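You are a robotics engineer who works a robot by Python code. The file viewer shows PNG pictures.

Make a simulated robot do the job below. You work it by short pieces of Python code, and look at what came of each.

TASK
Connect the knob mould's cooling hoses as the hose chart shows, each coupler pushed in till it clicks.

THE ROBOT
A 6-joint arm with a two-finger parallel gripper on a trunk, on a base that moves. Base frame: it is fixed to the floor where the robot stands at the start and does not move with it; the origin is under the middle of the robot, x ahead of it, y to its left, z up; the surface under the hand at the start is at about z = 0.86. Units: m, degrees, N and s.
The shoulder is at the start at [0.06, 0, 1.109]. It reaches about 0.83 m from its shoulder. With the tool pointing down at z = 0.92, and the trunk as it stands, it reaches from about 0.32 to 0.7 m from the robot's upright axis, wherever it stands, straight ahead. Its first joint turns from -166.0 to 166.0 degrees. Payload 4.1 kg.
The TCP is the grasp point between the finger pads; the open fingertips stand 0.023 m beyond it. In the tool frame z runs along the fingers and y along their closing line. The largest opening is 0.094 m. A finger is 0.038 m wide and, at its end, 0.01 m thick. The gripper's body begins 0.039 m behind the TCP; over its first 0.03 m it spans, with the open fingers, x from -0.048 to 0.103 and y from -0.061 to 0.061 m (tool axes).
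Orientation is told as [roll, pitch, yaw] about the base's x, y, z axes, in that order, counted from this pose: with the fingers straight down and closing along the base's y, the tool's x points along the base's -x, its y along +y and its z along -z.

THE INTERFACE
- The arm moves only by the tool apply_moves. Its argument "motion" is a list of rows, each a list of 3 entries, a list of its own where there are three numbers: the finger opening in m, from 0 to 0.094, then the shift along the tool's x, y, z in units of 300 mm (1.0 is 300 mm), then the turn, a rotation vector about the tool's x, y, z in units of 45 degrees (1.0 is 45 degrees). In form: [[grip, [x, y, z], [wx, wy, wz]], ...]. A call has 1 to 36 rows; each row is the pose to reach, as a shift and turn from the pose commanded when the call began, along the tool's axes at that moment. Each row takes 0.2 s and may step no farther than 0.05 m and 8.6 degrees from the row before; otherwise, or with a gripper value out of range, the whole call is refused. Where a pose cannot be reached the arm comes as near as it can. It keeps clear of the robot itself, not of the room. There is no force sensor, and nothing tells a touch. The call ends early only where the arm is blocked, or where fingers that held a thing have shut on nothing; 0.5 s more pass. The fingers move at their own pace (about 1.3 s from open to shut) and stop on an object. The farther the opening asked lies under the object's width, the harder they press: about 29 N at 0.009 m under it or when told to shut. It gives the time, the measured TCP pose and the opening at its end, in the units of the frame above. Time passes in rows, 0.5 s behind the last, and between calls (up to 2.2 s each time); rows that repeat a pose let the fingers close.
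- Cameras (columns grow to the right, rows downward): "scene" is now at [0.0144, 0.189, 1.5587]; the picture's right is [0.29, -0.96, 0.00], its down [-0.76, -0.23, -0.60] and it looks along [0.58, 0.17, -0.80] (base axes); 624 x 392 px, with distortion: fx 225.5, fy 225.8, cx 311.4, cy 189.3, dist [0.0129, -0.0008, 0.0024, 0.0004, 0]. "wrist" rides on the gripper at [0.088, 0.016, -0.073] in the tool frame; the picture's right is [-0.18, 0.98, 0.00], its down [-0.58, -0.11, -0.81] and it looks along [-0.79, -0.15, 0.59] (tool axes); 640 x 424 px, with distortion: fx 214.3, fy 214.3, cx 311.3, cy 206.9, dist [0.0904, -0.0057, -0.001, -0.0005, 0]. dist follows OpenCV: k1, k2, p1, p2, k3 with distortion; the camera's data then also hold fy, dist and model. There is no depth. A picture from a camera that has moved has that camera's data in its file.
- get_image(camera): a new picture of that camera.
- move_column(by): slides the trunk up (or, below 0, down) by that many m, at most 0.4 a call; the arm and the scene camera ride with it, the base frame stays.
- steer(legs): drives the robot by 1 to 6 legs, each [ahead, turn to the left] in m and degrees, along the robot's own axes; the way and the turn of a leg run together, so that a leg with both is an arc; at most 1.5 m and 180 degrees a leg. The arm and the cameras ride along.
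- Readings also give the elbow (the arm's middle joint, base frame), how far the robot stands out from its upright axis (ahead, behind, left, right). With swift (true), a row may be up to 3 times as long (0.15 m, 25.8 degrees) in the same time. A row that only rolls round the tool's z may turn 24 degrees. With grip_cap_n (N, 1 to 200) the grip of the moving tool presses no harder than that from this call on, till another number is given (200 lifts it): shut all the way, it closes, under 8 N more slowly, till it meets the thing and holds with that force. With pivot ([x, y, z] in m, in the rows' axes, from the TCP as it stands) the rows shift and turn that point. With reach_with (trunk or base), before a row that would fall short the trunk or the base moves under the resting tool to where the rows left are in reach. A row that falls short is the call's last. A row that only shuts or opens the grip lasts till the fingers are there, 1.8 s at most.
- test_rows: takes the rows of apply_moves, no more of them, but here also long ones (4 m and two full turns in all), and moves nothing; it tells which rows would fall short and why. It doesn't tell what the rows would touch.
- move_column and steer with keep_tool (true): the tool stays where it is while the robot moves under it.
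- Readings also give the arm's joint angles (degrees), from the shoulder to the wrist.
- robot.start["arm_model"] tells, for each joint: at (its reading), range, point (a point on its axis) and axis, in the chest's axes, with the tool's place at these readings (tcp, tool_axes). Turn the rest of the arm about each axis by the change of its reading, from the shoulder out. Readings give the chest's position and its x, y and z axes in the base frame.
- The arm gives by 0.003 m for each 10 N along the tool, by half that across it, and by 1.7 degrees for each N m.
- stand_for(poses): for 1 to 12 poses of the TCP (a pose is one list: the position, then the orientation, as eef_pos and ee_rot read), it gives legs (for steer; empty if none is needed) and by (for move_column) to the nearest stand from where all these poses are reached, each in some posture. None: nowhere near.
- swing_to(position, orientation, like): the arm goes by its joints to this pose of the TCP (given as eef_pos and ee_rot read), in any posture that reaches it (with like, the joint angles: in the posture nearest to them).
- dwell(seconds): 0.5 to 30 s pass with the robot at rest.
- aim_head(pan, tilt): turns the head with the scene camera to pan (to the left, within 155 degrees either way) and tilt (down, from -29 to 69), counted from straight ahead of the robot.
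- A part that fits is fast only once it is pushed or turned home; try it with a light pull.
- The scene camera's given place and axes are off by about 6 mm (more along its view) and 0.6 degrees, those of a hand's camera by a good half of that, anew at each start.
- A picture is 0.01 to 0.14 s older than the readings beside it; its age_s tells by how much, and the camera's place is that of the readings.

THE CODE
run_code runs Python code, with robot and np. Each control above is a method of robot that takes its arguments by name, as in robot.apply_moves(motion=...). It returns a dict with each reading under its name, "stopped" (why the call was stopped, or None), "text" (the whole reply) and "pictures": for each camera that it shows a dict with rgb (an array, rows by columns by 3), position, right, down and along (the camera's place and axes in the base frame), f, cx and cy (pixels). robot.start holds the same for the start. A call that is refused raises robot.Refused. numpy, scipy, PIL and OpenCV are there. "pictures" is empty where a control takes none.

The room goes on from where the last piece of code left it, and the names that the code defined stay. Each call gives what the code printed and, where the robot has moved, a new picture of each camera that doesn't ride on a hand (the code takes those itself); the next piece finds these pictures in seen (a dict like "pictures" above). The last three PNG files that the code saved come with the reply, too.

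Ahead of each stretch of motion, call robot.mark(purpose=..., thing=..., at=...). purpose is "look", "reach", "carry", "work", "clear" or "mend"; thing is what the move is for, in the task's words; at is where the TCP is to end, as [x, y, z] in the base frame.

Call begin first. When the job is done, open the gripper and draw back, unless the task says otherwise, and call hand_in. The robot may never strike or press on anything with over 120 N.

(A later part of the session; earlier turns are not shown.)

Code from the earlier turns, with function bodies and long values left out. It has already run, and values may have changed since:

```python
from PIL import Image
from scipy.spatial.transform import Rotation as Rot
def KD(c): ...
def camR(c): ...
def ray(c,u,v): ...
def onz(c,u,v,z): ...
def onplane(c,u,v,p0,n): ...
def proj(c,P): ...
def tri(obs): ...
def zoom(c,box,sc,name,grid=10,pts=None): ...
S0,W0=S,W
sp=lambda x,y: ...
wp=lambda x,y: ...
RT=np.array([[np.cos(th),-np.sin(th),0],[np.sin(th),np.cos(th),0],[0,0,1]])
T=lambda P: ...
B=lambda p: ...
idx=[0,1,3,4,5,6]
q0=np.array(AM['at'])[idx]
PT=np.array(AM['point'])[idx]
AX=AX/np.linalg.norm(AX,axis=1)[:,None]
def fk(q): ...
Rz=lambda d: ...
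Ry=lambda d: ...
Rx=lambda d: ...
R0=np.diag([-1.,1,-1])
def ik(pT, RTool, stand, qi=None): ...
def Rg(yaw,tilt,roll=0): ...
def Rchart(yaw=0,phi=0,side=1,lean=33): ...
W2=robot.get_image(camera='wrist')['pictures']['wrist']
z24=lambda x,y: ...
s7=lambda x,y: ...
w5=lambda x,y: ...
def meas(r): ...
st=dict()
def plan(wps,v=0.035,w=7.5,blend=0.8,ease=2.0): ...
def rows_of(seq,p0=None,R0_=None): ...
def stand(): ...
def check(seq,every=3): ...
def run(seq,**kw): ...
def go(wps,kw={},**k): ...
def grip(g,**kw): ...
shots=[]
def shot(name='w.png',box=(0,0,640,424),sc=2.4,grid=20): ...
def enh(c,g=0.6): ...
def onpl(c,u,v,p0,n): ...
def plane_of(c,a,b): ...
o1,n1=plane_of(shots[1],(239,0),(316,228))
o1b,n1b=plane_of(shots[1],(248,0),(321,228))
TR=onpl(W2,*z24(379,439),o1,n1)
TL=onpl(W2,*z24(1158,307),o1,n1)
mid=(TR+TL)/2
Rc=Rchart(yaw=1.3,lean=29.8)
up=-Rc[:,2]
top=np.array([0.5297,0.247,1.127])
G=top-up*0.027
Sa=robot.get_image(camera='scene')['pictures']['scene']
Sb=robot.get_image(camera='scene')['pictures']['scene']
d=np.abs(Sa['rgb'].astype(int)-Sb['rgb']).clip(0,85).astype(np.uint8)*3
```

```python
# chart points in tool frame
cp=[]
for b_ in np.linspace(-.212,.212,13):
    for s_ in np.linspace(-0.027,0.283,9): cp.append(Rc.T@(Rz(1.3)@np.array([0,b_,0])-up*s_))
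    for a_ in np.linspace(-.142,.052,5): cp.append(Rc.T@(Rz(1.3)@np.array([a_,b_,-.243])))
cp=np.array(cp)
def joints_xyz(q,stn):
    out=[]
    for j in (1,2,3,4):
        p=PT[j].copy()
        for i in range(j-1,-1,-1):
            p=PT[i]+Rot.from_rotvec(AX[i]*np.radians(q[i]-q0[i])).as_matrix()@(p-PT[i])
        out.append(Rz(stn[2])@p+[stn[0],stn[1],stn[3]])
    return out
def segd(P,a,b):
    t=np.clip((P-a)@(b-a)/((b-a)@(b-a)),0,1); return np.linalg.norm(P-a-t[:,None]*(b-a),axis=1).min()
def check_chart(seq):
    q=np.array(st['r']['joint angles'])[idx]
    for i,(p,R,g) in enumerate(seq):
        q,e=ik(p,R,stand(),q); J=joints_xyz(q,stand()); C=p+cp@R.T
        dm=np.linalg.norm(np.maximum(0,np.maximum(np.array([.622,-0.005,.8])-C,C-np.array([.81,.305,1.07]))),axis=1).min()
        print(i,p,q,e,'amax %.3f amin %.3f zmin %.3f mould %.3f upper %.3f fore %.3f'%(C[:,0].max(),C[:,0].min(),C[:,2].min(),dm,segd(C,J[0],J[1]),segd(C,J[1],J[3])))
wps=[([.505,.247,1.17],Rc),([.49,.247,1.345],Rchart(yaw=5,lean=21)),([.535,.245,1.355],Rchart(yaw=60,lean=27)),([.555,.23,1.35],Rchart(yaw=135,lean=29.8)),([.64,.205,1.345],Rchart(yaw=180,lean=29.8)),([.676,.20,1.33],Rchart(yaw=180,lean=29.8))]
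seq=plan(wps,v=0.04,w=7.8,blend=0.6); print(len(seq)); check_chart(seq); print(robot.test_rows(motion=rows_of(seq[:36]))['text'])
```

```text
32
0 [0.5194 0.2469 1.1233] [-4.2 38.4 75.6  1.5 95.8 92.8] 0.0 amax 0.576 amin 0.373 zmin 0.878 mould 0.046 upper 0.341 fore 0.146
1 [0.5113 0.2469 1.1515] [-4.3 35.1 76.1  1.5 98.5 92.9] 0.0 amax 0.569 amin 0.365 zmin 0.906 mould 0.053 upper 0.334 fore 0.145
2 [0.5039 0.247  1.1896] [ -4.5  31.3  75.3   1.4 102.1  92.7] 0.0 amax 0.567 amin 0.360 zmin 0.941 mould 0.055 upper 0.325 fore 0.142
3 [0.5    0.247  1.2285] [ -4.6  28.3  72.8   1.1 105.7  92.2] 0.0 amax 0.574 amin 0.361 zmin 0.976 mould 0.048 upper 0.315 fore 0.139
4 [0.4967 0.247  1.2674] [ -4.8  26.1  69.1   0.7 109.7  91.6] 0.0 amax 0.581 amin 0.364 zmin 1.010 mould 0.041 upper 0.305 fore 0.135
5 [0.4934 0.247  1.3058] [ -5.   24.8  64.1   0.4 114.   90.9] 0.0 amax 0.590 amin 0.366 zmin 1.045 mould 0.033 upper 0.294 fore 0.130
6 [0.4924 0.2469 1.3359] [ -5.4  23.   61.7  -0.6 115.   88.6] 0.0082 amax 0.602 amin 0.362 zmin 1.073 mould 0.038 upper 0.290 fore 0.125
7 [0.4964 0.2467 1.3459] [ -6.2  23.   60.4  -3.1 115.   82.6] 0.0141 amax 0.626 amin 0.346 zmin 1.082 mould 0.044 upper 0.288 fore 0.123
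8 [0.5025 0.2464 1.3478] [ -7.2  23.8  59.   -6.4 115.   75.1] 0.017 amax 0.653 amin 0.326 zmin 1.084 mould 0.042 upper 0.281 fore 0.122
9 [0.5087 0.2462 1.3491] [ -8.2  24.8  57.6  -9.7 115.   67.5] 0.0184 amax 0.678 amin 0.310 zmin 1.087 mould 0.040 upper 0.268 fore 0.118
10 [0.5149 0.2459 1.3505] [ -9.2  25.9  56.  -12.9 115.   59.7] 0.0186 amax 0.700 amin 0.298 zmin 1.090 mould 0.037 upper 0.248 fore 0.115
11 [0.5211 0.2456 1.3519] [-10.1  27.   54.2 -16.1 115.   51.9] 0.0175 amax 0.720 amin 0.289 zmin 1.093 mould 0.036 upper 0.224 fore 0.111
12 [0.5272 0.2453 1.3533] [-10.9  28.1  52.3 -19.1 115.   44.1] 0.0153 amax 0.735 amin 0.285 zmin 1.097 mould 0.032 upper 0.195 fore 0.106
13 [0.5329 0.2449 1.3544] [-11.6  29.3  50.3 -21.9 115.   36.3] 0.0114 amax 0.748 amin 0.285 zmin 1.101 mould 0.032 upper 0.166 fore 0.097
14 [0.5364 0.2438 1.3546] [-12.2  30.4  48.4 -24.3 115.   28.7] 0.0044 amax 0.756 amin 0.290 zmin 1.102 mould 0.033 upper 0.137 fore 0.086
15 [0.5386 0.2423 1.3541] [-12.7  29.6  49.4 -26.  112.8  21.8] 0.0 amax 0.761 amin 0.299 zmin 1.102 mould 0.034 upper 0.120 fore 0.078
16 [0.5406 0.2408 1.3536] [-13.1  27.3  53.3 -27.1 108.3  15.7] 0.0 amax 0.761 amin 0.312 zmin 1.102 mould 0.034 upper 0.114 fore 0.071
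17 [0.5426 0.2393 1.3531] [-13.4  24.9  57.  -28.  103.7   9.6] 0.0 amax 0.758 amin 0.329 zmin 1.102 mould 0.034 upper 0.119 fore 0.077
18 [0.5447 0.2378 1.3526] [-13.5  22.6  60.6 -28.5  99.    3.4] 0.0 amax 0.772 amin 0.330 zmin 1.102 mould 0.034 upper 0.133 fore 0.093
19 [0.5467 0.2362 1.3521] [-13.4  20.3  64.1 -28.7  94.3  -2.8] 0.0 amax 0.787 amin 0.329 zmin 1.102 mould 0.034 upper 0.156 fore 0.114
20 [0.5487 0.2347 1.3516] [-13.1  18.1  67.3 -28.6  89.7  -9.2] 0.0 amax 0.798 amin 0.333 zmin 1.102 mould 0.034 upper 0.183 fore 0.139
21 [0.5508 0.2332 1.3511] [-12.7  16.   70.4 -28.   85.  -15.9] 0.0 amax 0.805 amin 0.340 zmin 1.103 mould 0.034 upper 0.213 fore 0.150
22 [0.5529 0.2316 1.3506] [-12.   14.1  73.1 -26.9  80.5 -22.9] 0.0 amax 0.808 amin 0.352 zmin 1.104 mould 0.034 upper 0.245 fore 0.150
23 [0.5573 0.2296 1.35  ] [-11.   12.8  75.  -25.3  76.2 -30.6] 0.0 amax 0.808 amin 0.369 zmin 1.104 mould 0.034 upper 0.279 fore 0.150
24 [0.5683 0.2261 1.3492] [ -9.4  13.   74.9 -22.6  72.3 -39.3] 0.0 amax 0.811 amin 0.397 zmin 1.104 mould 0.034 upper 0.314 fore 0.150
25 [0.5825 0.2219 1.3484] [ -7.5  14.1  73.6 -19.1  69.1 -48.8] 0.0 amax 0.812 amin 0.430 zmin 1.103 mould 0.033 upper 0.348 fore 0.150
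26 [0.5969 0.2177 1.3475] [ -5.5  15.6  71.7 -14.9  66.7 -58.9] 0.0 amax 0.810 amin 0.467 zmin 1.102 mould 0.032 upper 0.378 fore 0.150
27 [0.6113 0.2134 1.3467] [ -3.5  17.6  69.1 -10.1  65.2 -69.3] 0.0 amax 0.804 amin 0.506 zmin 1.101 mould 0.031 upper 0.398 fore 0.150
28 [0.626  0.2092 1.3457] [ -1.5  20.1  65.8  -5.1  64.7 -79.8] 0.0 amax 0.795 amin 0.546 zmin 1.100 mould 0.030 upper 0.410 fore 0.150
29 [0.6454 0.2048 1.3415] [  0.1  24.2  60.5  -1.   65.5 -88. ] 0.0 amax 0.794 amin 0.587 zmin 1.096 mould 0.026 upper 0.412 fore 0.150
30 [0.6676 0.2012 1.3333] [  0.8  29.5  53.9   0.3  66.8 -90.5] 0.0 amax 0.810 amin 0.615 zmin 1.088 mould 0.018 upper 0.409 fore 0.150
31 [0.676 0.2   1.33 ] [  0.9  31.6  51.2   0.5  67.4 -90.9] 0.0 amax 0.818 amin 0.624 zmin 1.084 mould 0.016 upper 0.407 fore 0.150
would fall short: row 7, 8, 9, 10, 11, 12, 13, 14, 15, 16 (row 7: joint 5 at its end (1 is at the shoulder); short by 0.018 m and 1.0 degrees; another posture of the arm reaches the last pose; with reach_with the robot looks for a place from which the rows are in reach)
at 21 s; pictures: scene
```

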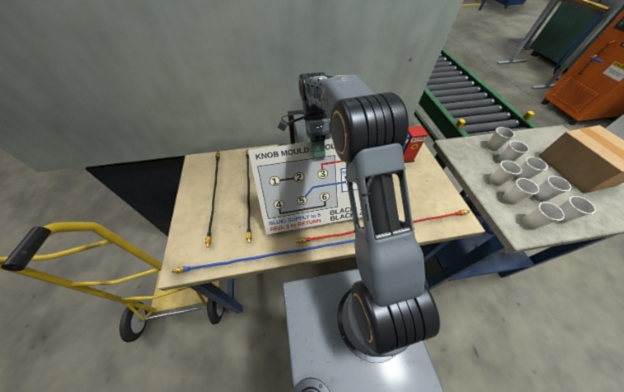

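```python
print(Rchart(yaw=90,phi=-6)[:,2])
park=np.array([.676,.20,1.33])
wpsC=[([.50,.247,1.17],Rchart(yaw=1.3,lean=28)),([.455,.247,1.335],Rchart(yaw=5,lean=17)),([.495,.245,1.345],Rchart(yaw=45,lean=19,phi=-3)),([.54,.24,1.34],Rchart(yaw=85,lean=27,phi=-6)),([.555,.23,1.345],Rchart(yaw=135,lean=29.8)),([.64,.205,1.345],Rchart(yaw=180,lean=29.8)),(park,Rchart(yaw=180,lean=29.8))]
seq=plan(wpsC,v=0.04,w=7.8,blend=0.6); print(len(seq)); check_chart(seq); print(robot.test_rows(motion=rows_of(seq[:36]))['text'])
```

```text
[ 0.1045 -0.5417 -0.8341]
32
0 [0.5187 0.2469 1.1231] [-4.3 38.1 76.1  1.5 95.3 92.8] 0.0 amax 0.577 amin 0.373 zmin 0.877 mould 0.045 upper 0.342 fore 0.146
1 [0.5081 0.2469 1.1503] [-4.4 33.8 78.   1.5 96.7 92.9] 0.0 amax 0.570 amin 0.366 zmin 0.902 mould 0.052 upper 0.339 fore 0.146
2 [0.4957 0.247  1.1873] [-4.6 28.6 79.4  1.3 98.7 92.8] 0.0 amax 0.567 amin 0.360 zmin 0.934 mould 0.055 upper 0.333 fore 0.145
3 [0.4851 0.247  1.2248] [ -4.8  23.9  79.5   1.1 100.9  92.3] 0.0 amax 0.569 amin 0.358 zmin 0.967 mould 0.053 upper 0.327 fore 0.143
4 [0.4748 0.247  1.2625] [ -5.1  19.8  78.6   0.8 103.5  91.8] 0.0 amax 0.572 amin 0.356 zmin 0.999 mould 0.050 upper 0.321 fore 0.141
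5 [0.4648 0.247  1.2995] [ -5.3  16.4  76.5   0.4 106.5  91.1] 0.0 amax 0.576 amin 0.353 zmin 1.032 mould 0.046 upper 0.314 fore 0.139
6 [0.4593 0.2469 1.3276] [ -5.8  14.8  73.6  -0.5 109.2  88.8] 0.0 amax 0.587 amin 0.347 zmin 1.057 mould 0.048 upper 0.306 fore 0.136
7 [0.4631 0.2466 1.3366] [ -6.6  15.6  71.   -2.7 110.5  83. ] 0.0 amax 0.613 amin 0.332 zmin 1.064 mould 0.044 upper 0.300 fore 0.134
8 [0.4704 0.2462 1.3388] [ -7.5  16.9  68.8  -5.5 111.   75.8] 0.0 amax 0.643 amin 0.316 zmin 1.064 mould 0.044 upper 0.292 fore 0.134
9 [0.4778 0.2459 1.3407] [ -8.4  18.1  66.9  -8.2 111.2  68.6] 0.0 amax 0.671 amin 0.303 zmin 1.065 mould 0.040 upper 0.279 fore 0.132
10 [0.4852 0.2455 1.3425] [ -9.2  19.2  65.2 -10.8 110.9  61.2] 0.0 amax 0.695 amin 0.294 zmin 1.066 mould 0.034 upper 0.262 fore 0.129
11 [0.4927 0.2451 1.3441] [-10.   20.   63.9 -13.4 110.2  53.9] 0.0 amax 0.716 amin 0.288 zmin 1.066 mould 0.030 upper 0.241 fore 0.128
12 [0.5006 0.2444 1.3443] [-10.8  20.7  63.1 -16.2 109.   46.8] 0.0 amax 0.734 amin 0.287 zmin 1.066 mould 0.022 upper 0.217 fore 0.125
13 [0.5087 0.2435 1.3435] [-11.6  21.1  62.8 -19.  107.1  40. ] 0.0 amax 0.749 amin 0.290 zmin 1.065 mould 0.023 upper 0.195 fore 0.124
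14 [0.5168 0.2426 1.3426] [-12.3  21.3  63.  -21.7 104.8  33.2] 0.0 amax 0.761 amin 0.299 zmin 1.065 mould 0.024 upper 0.176 fore 0.122
15 [0.525  0.2417 1.3417] [-12.9  21.3  63.5 -24.1 102.1  26.6] 0.0 amax 0.769 amin 0.311 zmin 1.066 mould 0.025 upper 0.161 fore 0.118
16 [0.533  0.2407 1.3408] [-13.4  21.   64.4 -26.1  99.   20.2] 0.0 amax 0.774 amin 0.324 zmin 1.067 mould 0.027 upper 0.153 fore 0.114
17 [0.5394 0.2396 1.3404] [-13.6  20.3  65.8 -27.6  95.7  13.6] 0.0 amax 0.773 amin 0.326 zmin 1.070 mould 0.026 upper 0.153 fore 0.114
18 [0.5427 0.2381 1.3409] [-13.6  19.   67.8 -28.3  92.2   6.9] 0.0 amax 0.788 amin 0.329 zmin 1.075 mould 0.026 upper 0.161 fore 0.122
19 [0.5452 0.2365 1.3417] [-13.4  17.5  69.8 -28.5  88.7  -0. ] 0.0 amax 0.799 amin 0.335 zmin 1.080 mould 0.026 upper 0.176 fore 0.135
20 [0.5476 0.2349 1.3425] [-13.1  16.   71.8 -28.4  85.2  -7.1] 0.0 amax 0.807 amin 0.342 zmin 1.085 mould 0.027 upper 0.197 fore 0.150
21 [0.55   0.2333 1.3433] [-12.6  14.6  73.7 -27.8  81.7 -14.5] 0.0 amax 0.811 amin 0.346 zmin 1.090 mould 0.027 upper 0.223 fore 0.150
22 [0.5525 0.2317 1.3441] [-11.9  13.3  75.3 -26.9  78.4 -22.1] 0.0 amax 0.811 amin 0.355 zmin 1.094 mould 0.028 upper 0.251 fore 0.150
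23 [0.5573 0.2296 1.3448] [-11.   12.5  76.3 -25.3  75.  -30.2] 0.0 amax 0.809 amin 0.370 zmin 1.098 mould 0.029 upper 0.282 fore 0.150
24 [0.5684 0.2261 1.345 ] [ -9.4  12.9  75.8 -22.7  71.6 -39.1] 0.0 amax 0.811 amin 0.397 zmin 1.099 mould 0.029 upper 0.316 fore 0.150
25 [0.5826 0.2219 1.345 ] [ -7.5  14.   74.3 -19.2  68.5 -48.7] 0.0 amax 0.812 amin 0.431 zmin 1.099 mould 0.029 upper 0.350 fore 0.150
26 [0.597  0.2177 1.345 ] [ -5.5  15.6  72.2 -14.9  66.2 -58.8] 0.0 amax 0.810 amin 0.467 zmin 1.099 mould 0.029 upper 0.379 fore 0.150
27 [0.6114 0.2134 1.345 ] [ -3.5  17.5  69.5 -10.1  64.8 -69.3] 0.0 amax 0.804 amin 0.506 zmin 1.099 mould 0.029 upper 0.399 fore 0.150
28 [0.626  0.2092 1.3448] [ -1.5  20.1  65.9  -5.1  64.6 -79.8] 0.0 amax 0.795 amin 0.546 zmin 1.099 mould 0.029 upper 0.410 fore 0.150
29 [0.6454 0.2048 1.3413] [  0.1  24.2  60.5  -1.   65.5 -88. ] 0.0 amax 0.794 amin 0.587 zmin 1.096 mould 0.026 upper 0.412 fore 0.150
30 [0.6677 0.2012 1.3333] [  0.8  29.5  53.9   0.3  66.8 -90.5] 0.0 amax 0.810 amin 0.615 zmin 1.088 mould 0.018 upper 0.409 fore 0.150
31 [0.676 0.2   1.33 ] [  0.9  31.6  51.2   0.5  67.4 -90.9] 0.0 amax 0.818 amin 0.624 zmin 1.084 mould 0.016 upper 0.407 fore 0.150
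every row is in reach
at 21 s; pictures: scene
```

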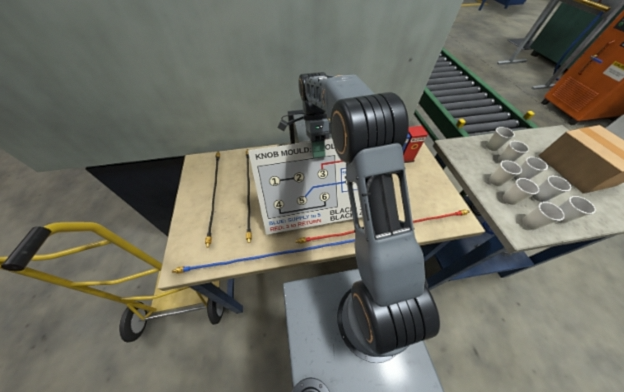

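```python
p,e=tri([(shots[1],*z24(1271,548)),(shots[2],*z24(1466,763)),(shots[3],*z24(1429,707)),(W2,*z24(668,481))]); print('strap corner',T(p),e)
assert abs(T(p)[2]-1.066)<0.006
robot.mark(purpose='carry',thing='hose chart',at=[float(x) for x in B(park-[0,0,.017])])
run(seq); c=shot()
S3=robot.get_image(camera='scene')['pictures']['scene']; zoom(S3,(200,0,460,200),5,'s.png')
```

```text
strap corner [0.6755 0.1617 1.0639] [array([-1.4,  4.2]), array([ 3.7, -0.1]), array([1.1, 1. ]), array([ 0.4, -1.5])]
t 27.5 meas [0.6756 0.2    1.3321] err mm [-0.4  0.   2.1] rot err [-0.1  0.4 -0. ] grip 0.0028 q [0.9, 31.6, 0.0, 50.7, 0.4, 68.3, -90.9] stopped None
shot 4
at 27 s; pictures: scene, w.png, s.png
```

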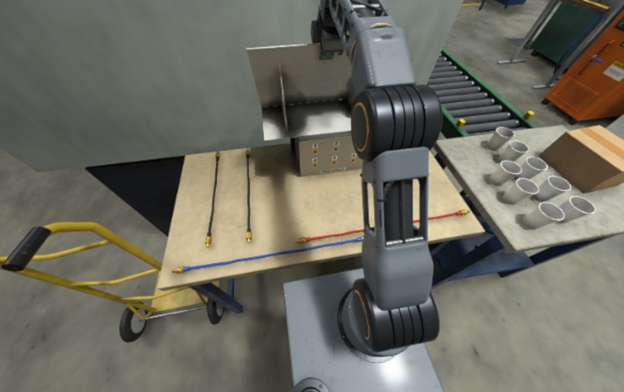

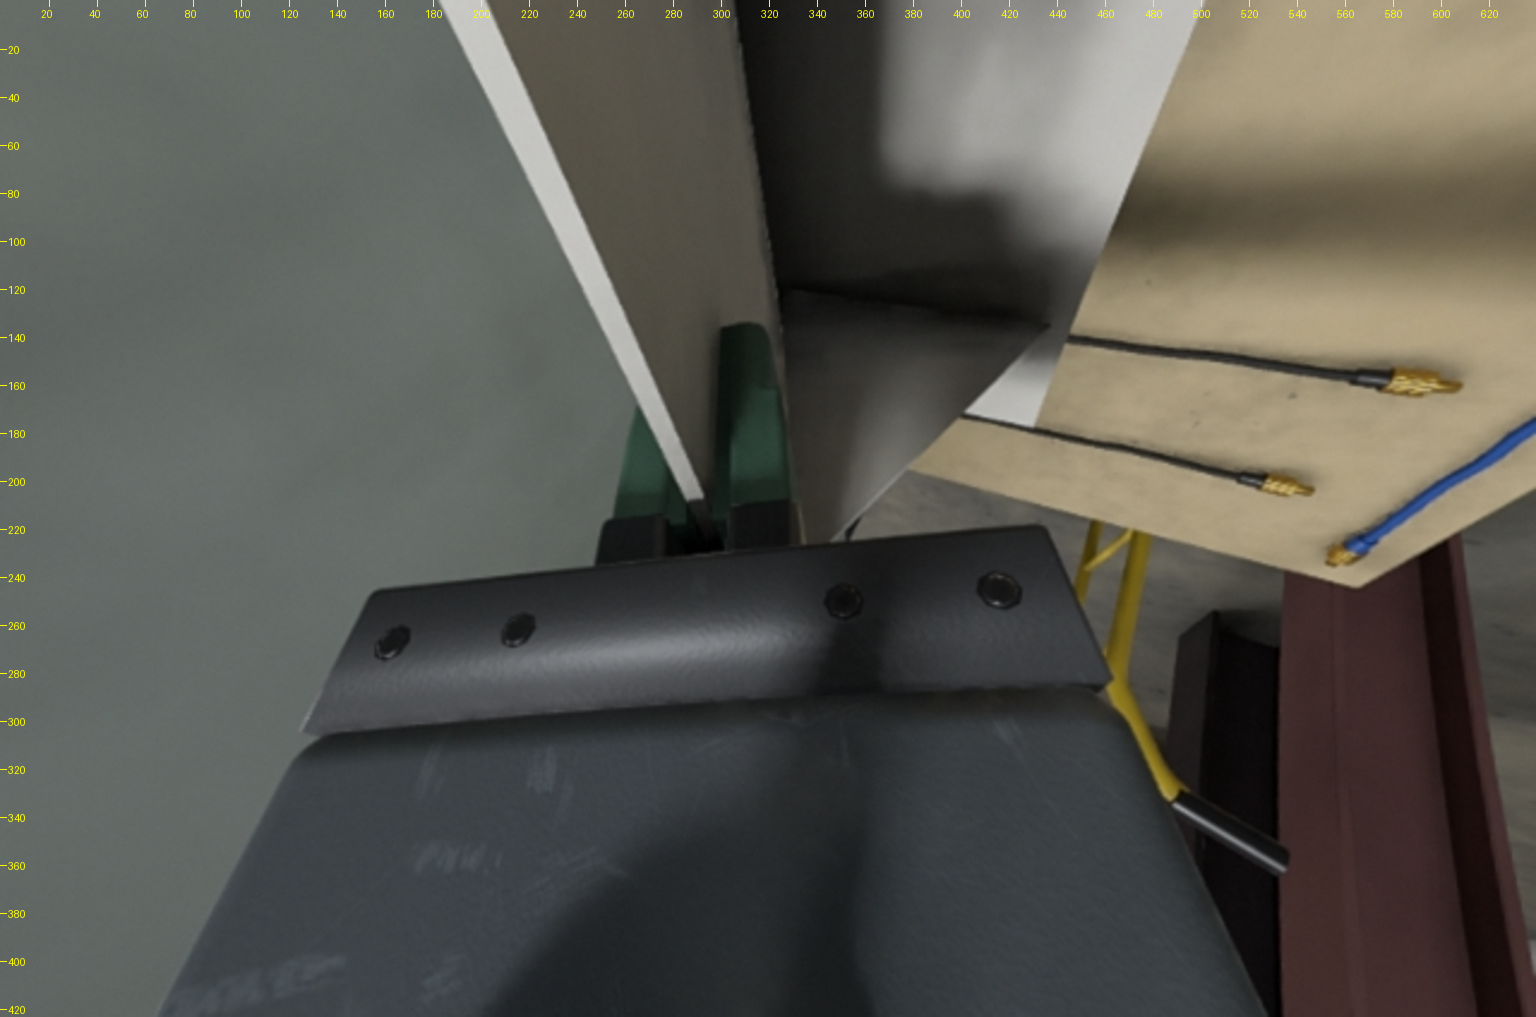

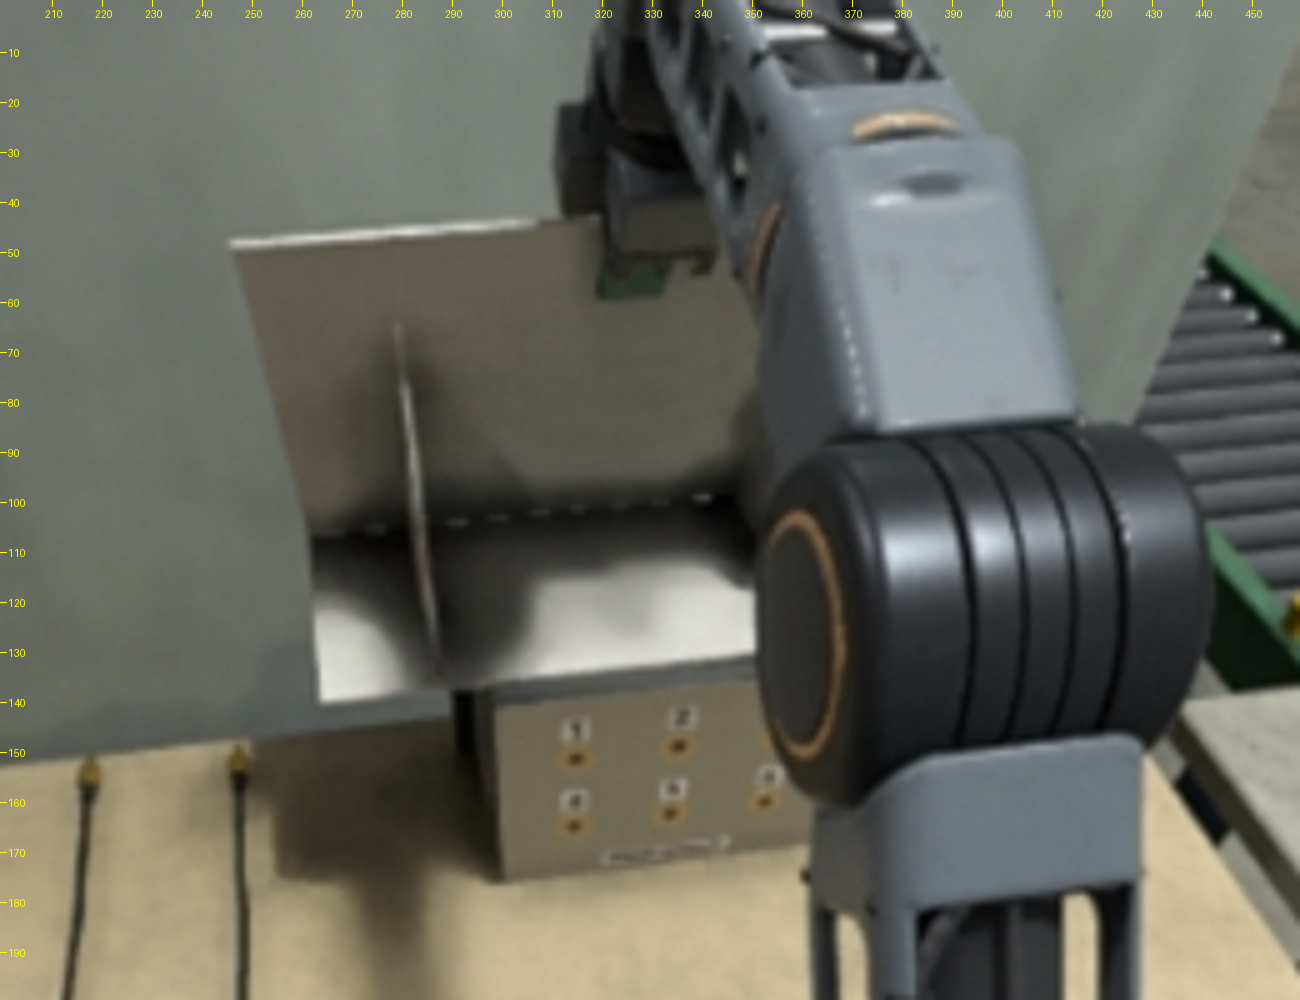

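```python
Rp=Rchart(yaw=180,lean=29.8)
go([([.676,.185,1.315],Rp,0.0,0.012),([.676,.185,1.3055],Rp,0.0,0.005)],ease=1,blend=0.3)
c=shot(None)
```

```text
t 28.8 meas [0.674  0.1853 1.3103] err mm [-2.   0.3  4.8] rot err [-0.4 -0.3  0. ] grip 0.0028 q [2.5, 30.0, 0.0, 57.3, 1.1, 62.6, -92.8] stopped None
shot 5
at 29 s; pictures: scene
```

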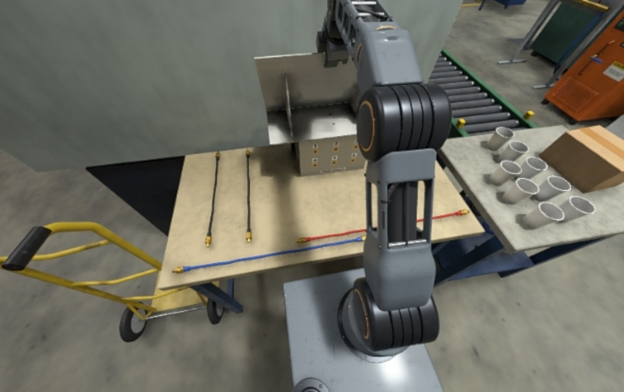

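```python
robot.mark(purpose='clear',thing='hose chart',at=[float(x) for x in B(st['p']-Rp[:,2]*0.08)])
parkG=st['p'].copy()
run([(st['p']+[0,0,.002],Rp,0.04)]*2)
c=shot()
for n,a in dict(blR_tip=(990,692),blR_b0=(972,692),blR_b1=(944,692),blR_sl=(922,692),rR_tip=(1488,646),rR_b0=(1472,646),rR_b1=(1447,646),rR_sl=(1422,646)).items(): print(n,T(onz(S0,*sp(*a),0.871)))
for a in [(1463,386),(1437,384),(1390,381),(1352,377)]: print(T(onz(shots[4],*z24(*a),0.871)))
for tilt in (10,15,20):
  for roll in (0,8,15):
    print(tilt,roll,ik([.31,.135,.886],Rg(-90,tilt,roll),stand()),Rg(-90,tilt,roll)[:,2])
```

```text
t 29.8 meas [0.6759 0.1846 1.3091] err mm [-0.1 -0.4  1.6] rot err [-0.1  0.  -0.1] grip 0.0401 q [2.6, 30.3, 0.0, 56.7, 1.4, 63.1, -92.8] stopped None
shot 6
blR_tip [0.3078 0.0975 0.871 ]
blR_b0 [0.3078 0.1112 0.871 ]
blR_b1 [0.3078 0.1327 0.871 ]
blR_sl [0.3078 0.1495 0.871 ]
rR_tip [ 0.345  -0.2968  0.871 ]
rR_b0 [ 0.345  -0.2843  0.871 ]
rR_b1 [ 0.3449 -0.2648  0.871 ]
rR_sl [ 0.3448 -0.2452  0.871 ]
[0.3726 0.5085 0.871 ]
[0.3844 0.5092 0.871 ]
[0.4065 0.5112 0.871 ]
[0.4265 0.5114 0.871 ]
10 0 (array([  9.8,  34.2, 144.4, -91.8,   9.9, 172. ]), 0.0) [ 0.     -0.1736 -0.9848]
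10 8 (array([  10.8,   34.6,  147. , -139.8,   13.2, -139.9]), 0.0065) [ 0.1371 -0.1736 -0.9752]
10 15 (array([ 11.6,  36.4, 147. ,  23.7, -18.1,  56.5]), 0.0206) [ 0.2549 -0.1736 -0.9513]
15 0 (array([  6.4,  34.7, 144. , -88.5,  14.8, 172. ]), 0.0033) [ 0.     -0.2588 -0.9659]
15 8 (array([   6.9,   35.4,  147. , -127.1,   17.8, -148.2]), 0.0068) [ 0.1344 -0.2588 -0.9565]
15 15 (array([  7.2,  37.3, 147. ,  38.9, -22.2,  47. ]), 0.0206) [ 0.25   -0.2588 -0.933 ]
20 0 (array([   2.9,   36.3,  145.2, -100.5,   20.3, -172. ]), 0.0048) [ 0.     -0.342  -0.9397]
20 8 (array([   3.1,   36.6,  147. , -119.3,   22.8, -151.5]), 0.0057) [ 0.1308 -0.342  -0.9305]
20 15 (array([   2.8,   38.6,  147. , -130.6,   27. , -137.8]), 0.0189) [ 0.2432 -0.342  -0.9077]
at 30 s; pictures: scene, w.png
```

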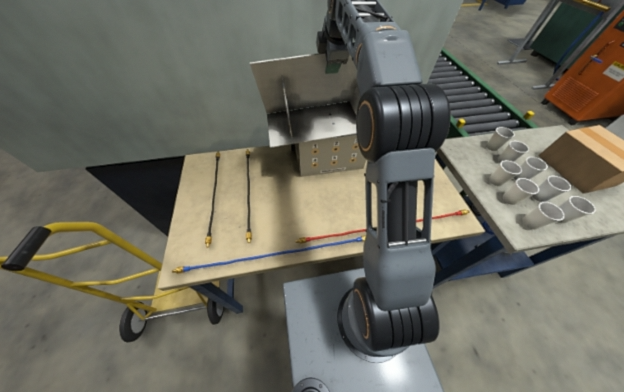

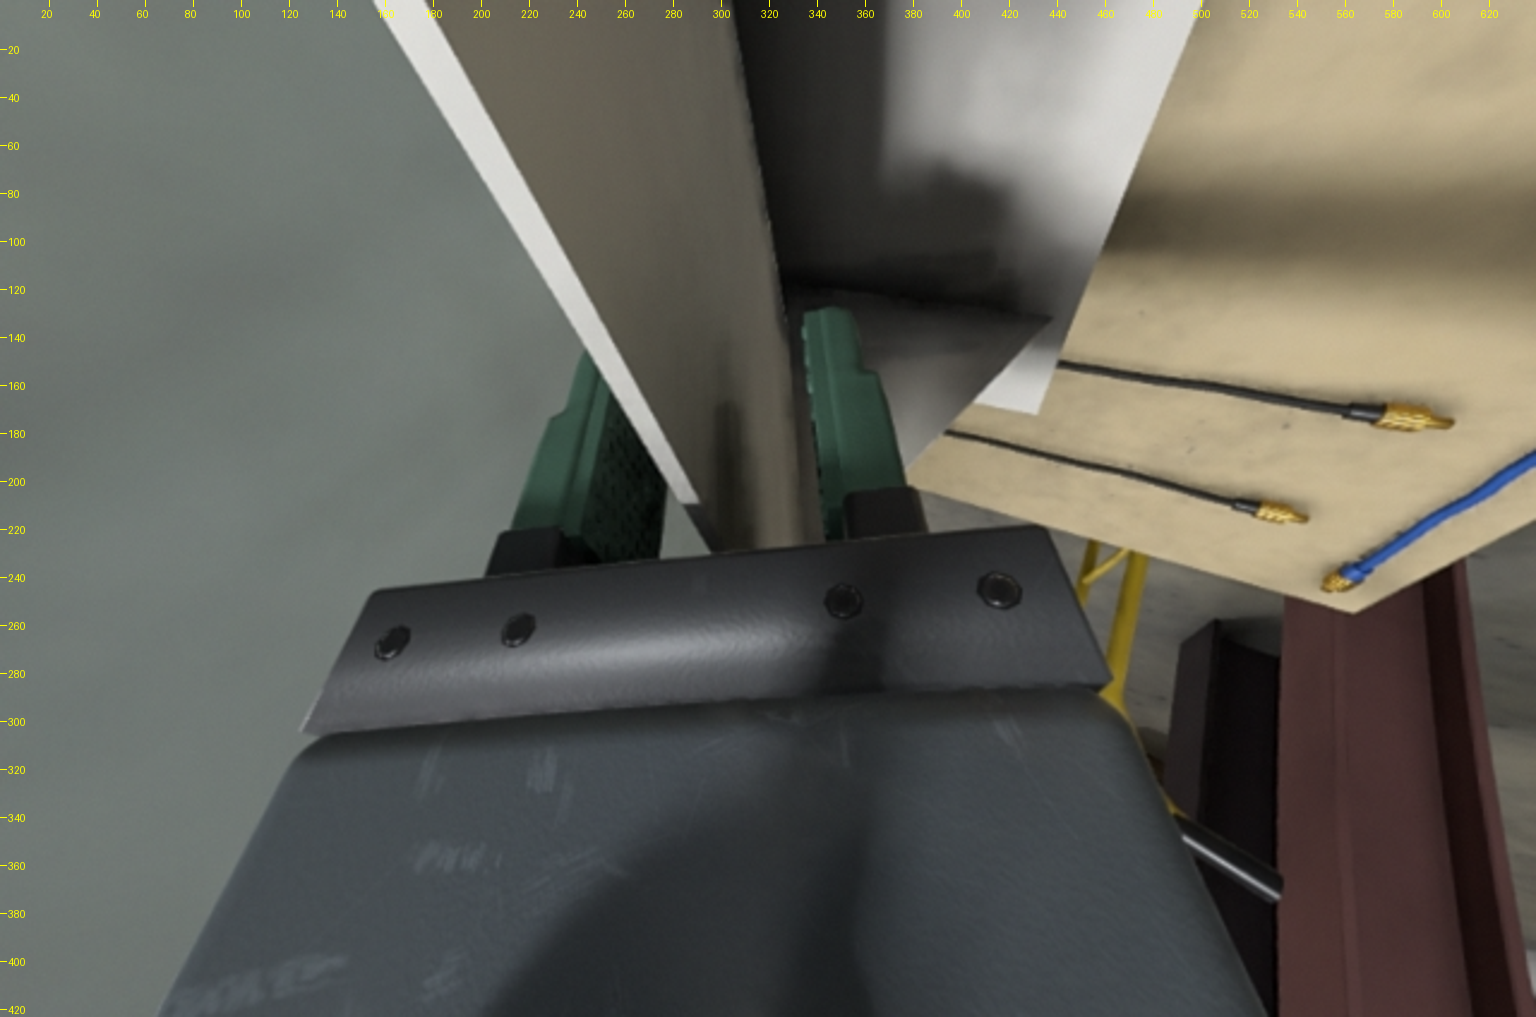

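```python
S4=robot.get_image(camera='scene')['pictures']['scene']
def tool2px(cam,p,R,pts): return proj(cam,B(p+np.array(pts)@R.T))
p,R=meas(st['r'])
pts=[[x,y,z] for x in (-.019,.019) for y in (0.03,) for z in (.023,-.039)]+[[-.048,y,z] for y in (-.02,0,.02) for z in (-.039,-.069,-.1)]
zoom(enh(S4,.7),(295,5,365,75),14,'s.png',grid=5,pts=tool2px(S4,p,R,pts))
p,R=meas(robot.start)
pts=[[x,y,z] for x in (-.019,.019) for y in (0.047,-.047) for z in (.023,-.039)]+[[-.048,y,z] for y in (-.02,0,.02) for z in (-.039,-.069,-.1)]
zoom(enh(S0,.7),(385,45,500,160),9,'s2.png',grid=5,pts=tool2px(S0,p,R,pts))
pts=[[x,y,z] for x in (-.019,0,.019) for y in (0.047,-.047) for z in (.023,0,-.02)]
zoom(enh(W0,.6),(130,95,500,290),4.4,'w.png',grid=10,pts=tool2px(W0,p,R,pts))
```

```text
at 30 s; pictures: s.png, s2.png, w.png
```

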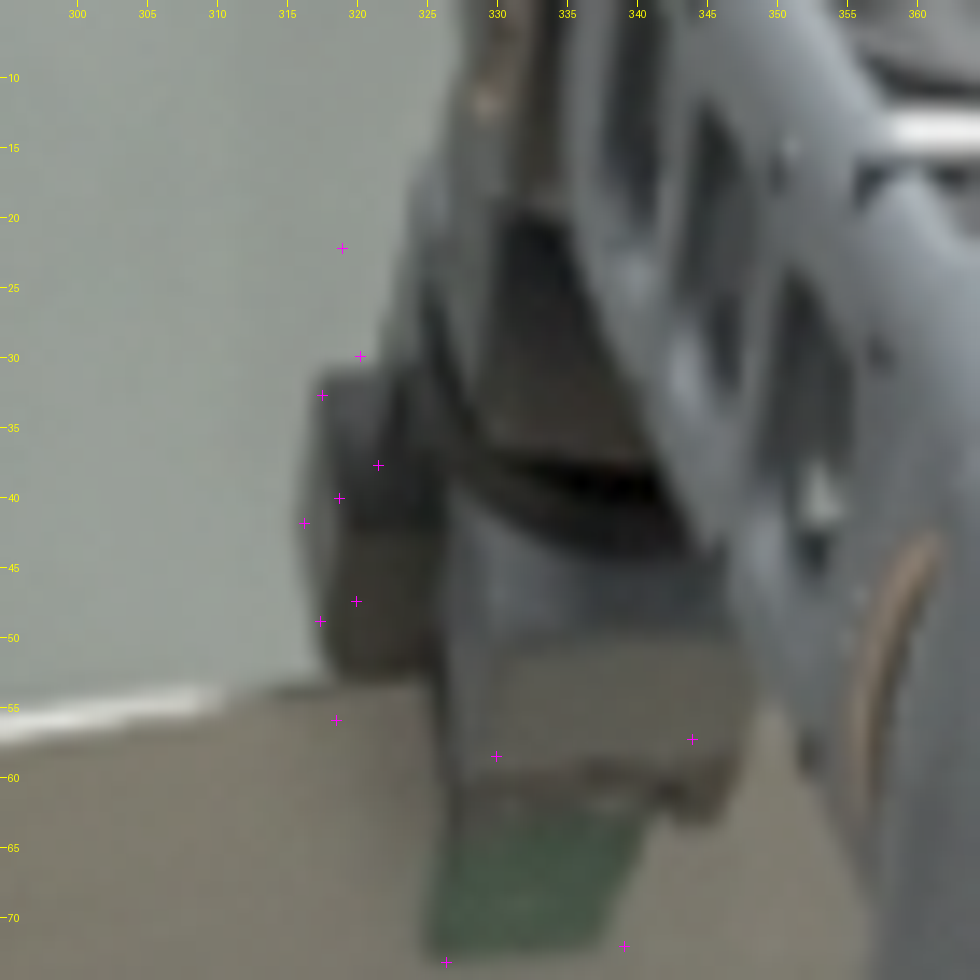

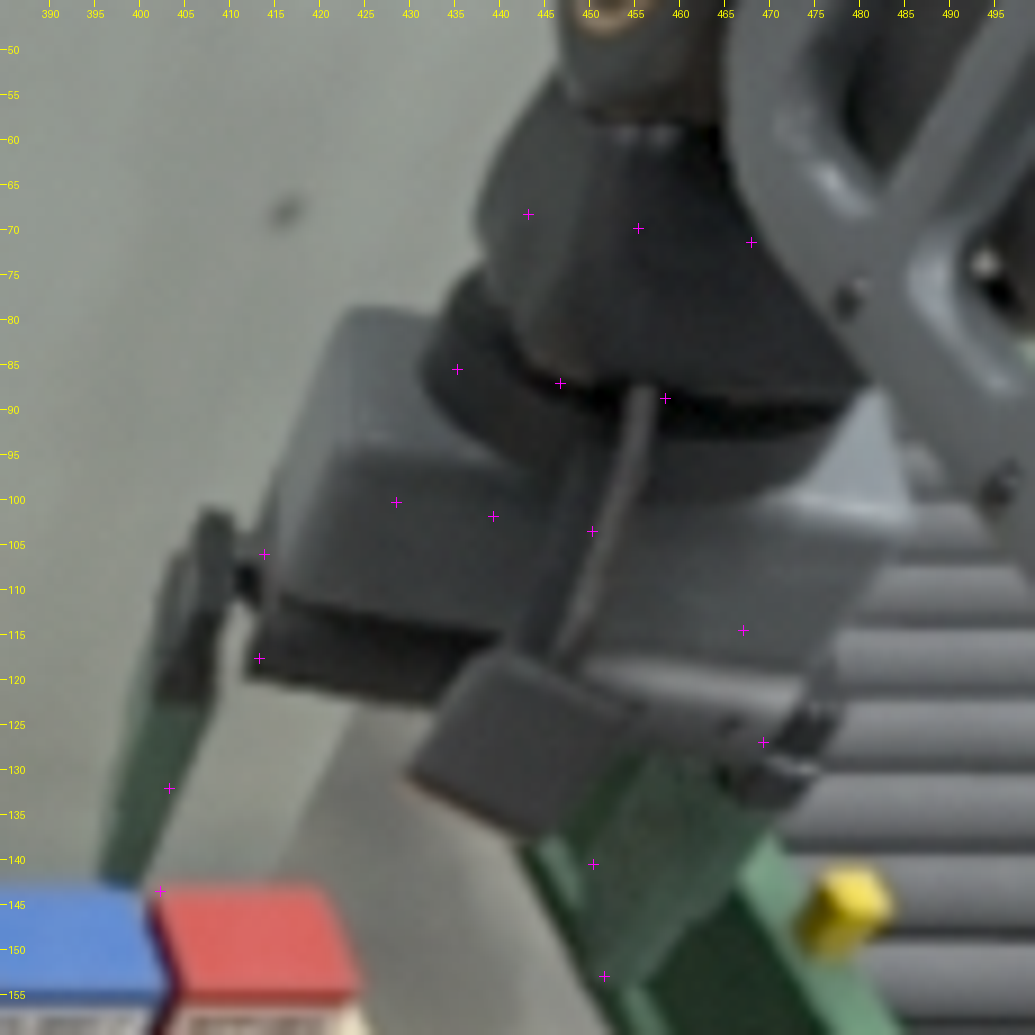

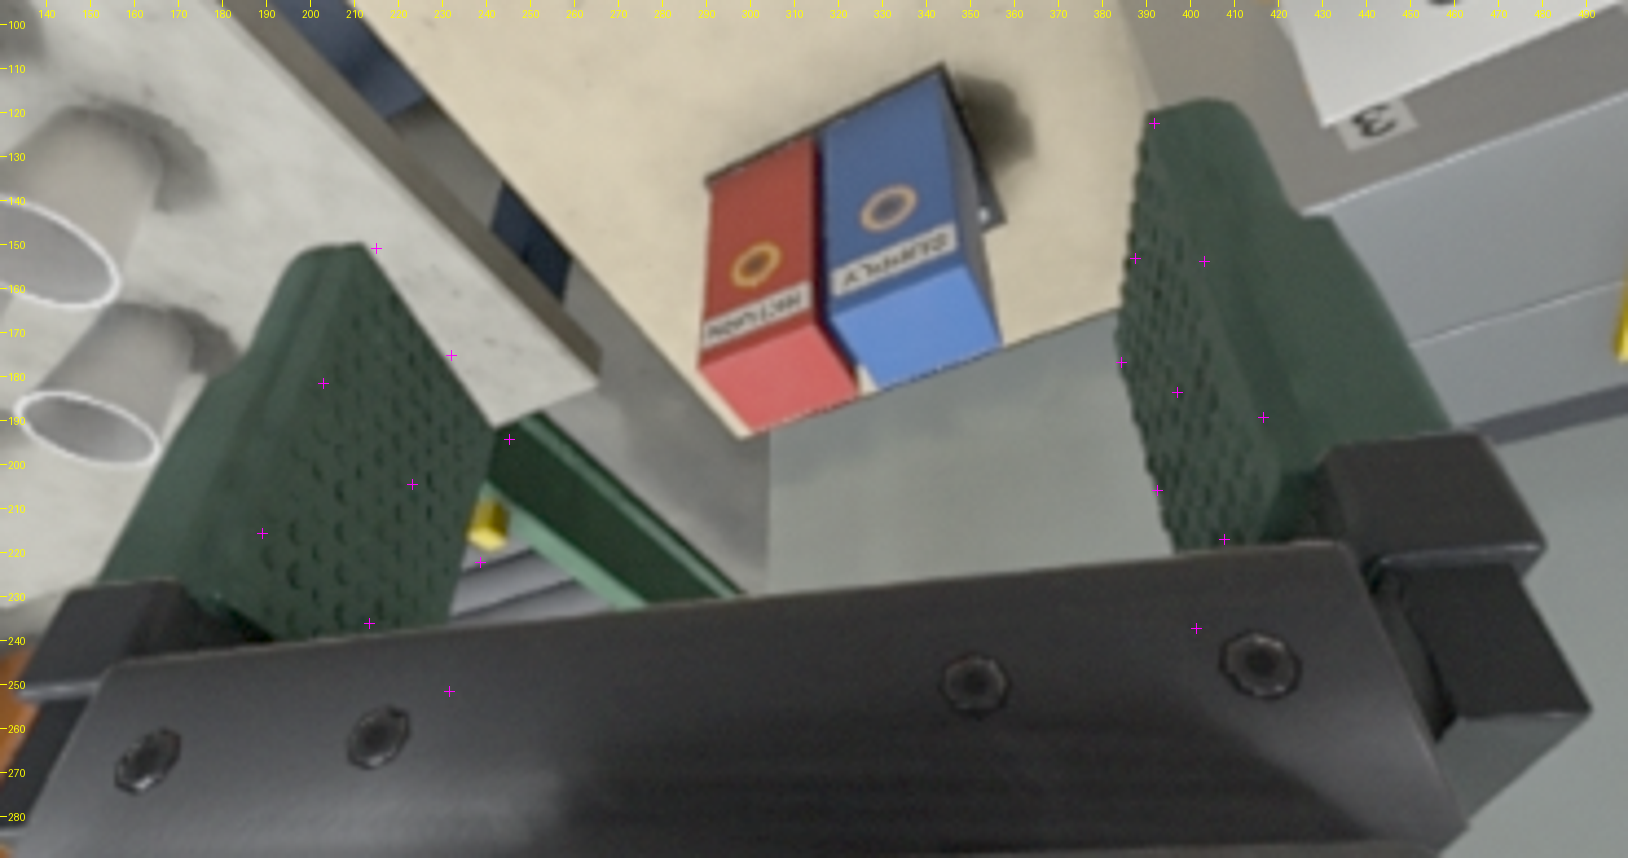

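```python
print(stand())
poses=dict(b2n=([.428,.512,.887],Rg(180,10)),b1n=([.44,.65,.887],Rg(180,10)),blR=([.31,.15,.887],Rg(-90,10)),blRup=([.31,.15,.95],Rg(-90,10)),rR=([.345,-.245,.887],Rg(-90,10)),rL=([.35,.25,.887],Rg(90,10)),blL=([.33,.36,.887],Rg(90,10)),
 ret=([.595,-.188,.965],Rg(0,10)),sup=([.595,-.12,.965],Rg(0,10)),p4=([.58,.23,.945],Rg(0,10)),p3=([.58,.07,1.02],Rg(0,10)),far=([.6,.5,.885],Rg(0,10)))
s=stand()
for h in (1.158,1.08,1.0):
    print(h)
    for n,(p,R) in poses.items(): print('  ',n,*ik(p,R,(s[0],s[1],s[2],h)))
def pose_base(p,R): return [float(x) for x in np.r_[B(p),Rot.from_matrix(RT@R@R0.T).as_euler('xyz',degrees=True)]]
for n in ('blR','rL','ret'): print(n,robot.stand_for(poses=[pose_base(*poses[n])])['text'])
```

```text
(np.float64(0.003964969854654333), np.float64(0.2079261383618031), np.float64(0.06692437689926223), np.float64(1.1582))
1.158
   b2n [ -37.5   53.6   90.8    8.8   43.9 -149.2] 0.0
   b1n [ -47.3   70.4   55.3    8.4   61.3 -137.1] 0.0
   blR [  6.4  33.8 144.9 -88.4   9.9 172. ] 0.0002
   blRup [  6.4  18.9 147.  -36.5  16.9 119. ] 0.0038
   rR [ 56.4  54.7  88.3 -11.4  29.1  43.3] 0.0
   rL [  -2.2   35.4  137.8   57.7   11.8 -144.8] 0.0
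   blL [ -24.5   35.7  136.6   69.3    9.7 -134.2] 0.0
   ret [ 38.4  72.4  37.2   7.   62.7 -41.1] 0.0
   sup [ 33.3  60.6  60.    7.   51.2 -37.2] 0.0
   p4 [-2.5 44.3 96.3 -0.9 29.5  3.4] 0.0
   p3 [ 15.9  38.2  91.3   4.2  40.9 -18.8] 0.0
   far [-30.   67.   62.7  -7.5  41.8  35.2] 0.0
1.08
   b2n [ -37.5   43.5   93.3    7.8   51.5 -147.7] 0.0
   b1n [ -47.3   61.2   58.8    8.    67.  -136.2] 0.0
   blR [  6.4  15.5 147.  -30.4  20.  112.7] 0.005
   blRup [  6.4   1.1 147.  -18.6  32.7  99.5] 0.0026
   rR [56.4 44.7 90.8 -9.3 36.5 40.8] 0.0
   rL [  -2.2   18.7  140.8   27.1   22.4 -113.1] 0.0
   blL [-24.5  19.3 139.6  28.8  19.1 -92.6] 0.0
   ret [ 38.4  66.5  35.1   6.6  70.7 -40.1] 0.0
   sup [ 33.3  53.8  58.8   6.4  59.2 -36.1] 0.0
   p4 [-2.5 35.1 96.3 -0.7 38.7  3.1] 0.0
   p3 [ 15.9  31.3  88.    3.5  51.1 -17.8] 0.0
   far [-30.   57.7  65.9  -6.7  47.8  34.2] 0.0
1.0
   b2n [ -37.5   34.8   92.3    7.    61.  -146.2] 0.0
   b1n [ -47.3   54.3   57.5    7.6   75.1 -135. ] 0.0
   blR [  6.4  -2.7 147.  -17.1  35.9  97.6] 0.0
   blRup [  6.4 -12.9 142.7 -13.1  49.8  92.1] 0.0
   rR [56.4 36.2 89.9 -7.7 45.8 38.6] 0.0
   rL [  -2.2    3.6  139.6   16.5   37.6 -100.9] 0.0
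   blL [-24.5   4.5 138.5  16.4  33.9 -78.9] 0.0
   ret [ 38.4  70.4  14.    6.2  87.7 -38.2] 0.0
   sup [ 33.3  49.6  52.5   5.8  69.6 -34.9] 0.0
   p4 [-2.5 27.7 92.8 -0.6 49.4  3. ] 0.0
   p3 [ 15.9  26.7  81.1   3.1  62.6 -17. ] 0.0
   far [-30.   50.5  64.9  -6.   56.1  33. ] 0.0
blR legs: []
by: 0.0
rL legs: []
by: 0.0
ret legs: [[0.0, -26.6], [0.1677, 0.0], [0.0, 26.6]]
by: 0.0
at 30 s; pictures: scene
```

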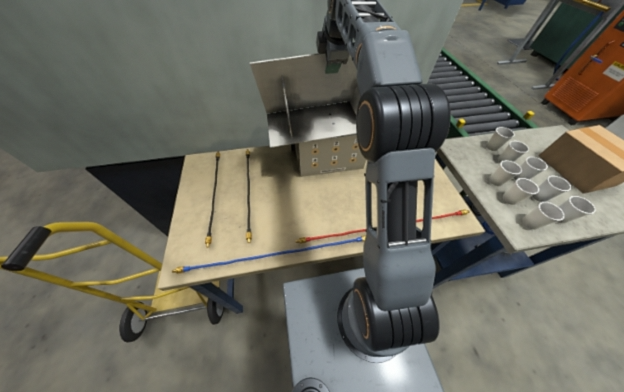

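```python
seq=plan([(st['p']-Rp[:,2]*0.10,Rp,0.04),([.50,.18,1.34],Rg(50,10,-10),0.04),([.42,.17,1.17],Rg(-10,10),0.04)],v=0.045,blend=0.6)
check(seq,2)
print(Rp[:,2],Rg(90,0,-30)[:,2],Rg(90,0,30)[:,2])
```

```text
0 [0.6704 0.185  1.3172] [  2.6  29.5  56.6   1.4  64.1 -92.8] 0.0
2 [0.6313 0.1849 1.3785] [  2.8  23.6  54.8   1.3  72.2 -91.8] 0.0
4 [0.5867 0.1834 1.3773] [  2.9  16.3  64.4   0.4  74.5 -80.3] 0.0
6 [0.5421 0.1817 1.3581] [  3.5   9.7  75.3   0.8  75.9 -67.2] 0.0
8 [0.5012 0.1798 1.3355] [  4.6   4.   85.4   2.1  76.3 -54.6] 0.0
10 [0.4792 0.1774 1.2957] [  4.8   0.1  96.4   1.3  70.2 -40. ] 0.0
12 [0.4594 0.1749 1.2538] [  4.9  -2.4 106.1   0.3  63.9 -24.9] 0.0
14 [0.4397 0.1725 1.2119] [  5.3  -3.8 114.8  -0.5  57.8  -9.9] 0.0
16 [0.4225 0.1703 1.1752] [  5.7  -4.1 121.5  -0.9  52.5   3. ] 0.0
17 [0.42 0.17 1.17] [  5.8  -4.1 122.4  -0.9  51.7   4.8] 0.0
every row is in reach
[ 0.497  -0.     -0.8678] [ 0.5   -0.    -0.866] [-0.5    0.    -0.866]
at 30 s; pictures: scene
```

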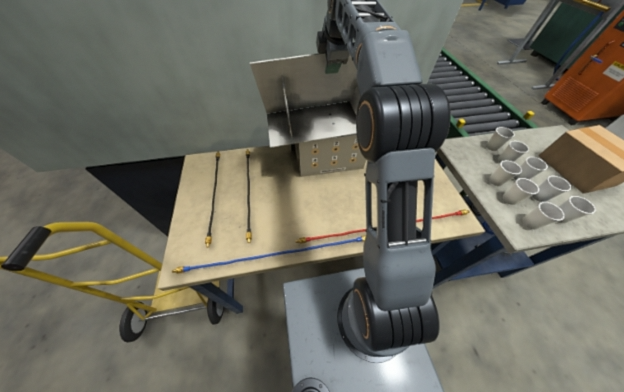

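```python
robot.mark(purpose='reach',thing='blue hose coupler',at=[float(x) for x in B([.31,.15,.887])])
run(seq); c=shot(None)
def column(by,**k):
    r=robot.move_column(by=by,**k); st['r']=r; st['p'],st['R']=meas(r); print(r['stopped'],st['p'],r['chest position'],r['joint angles'])
column(-0.075)
c=shot()
```

```text
t 34.0 meas [0.4209 0.1694 1.1708] err mm [ 0.9 -0.6  0.8] rot err [ 0.11  0.08 -0.08] grip 0.0401 q [5.8, -4.0, 0.0, 122.3, -0.8, 51.9, 4.7] stopped None
shot 7
None [0.421  0.1699 1.096 ] [-0.0568, 0.2005, 1.0832] [5.8, -4.1, 0.0, 122.2, -0.8, 52.0, 4.7]
shot 8
at 35 s; pictures: scene, w.png
```

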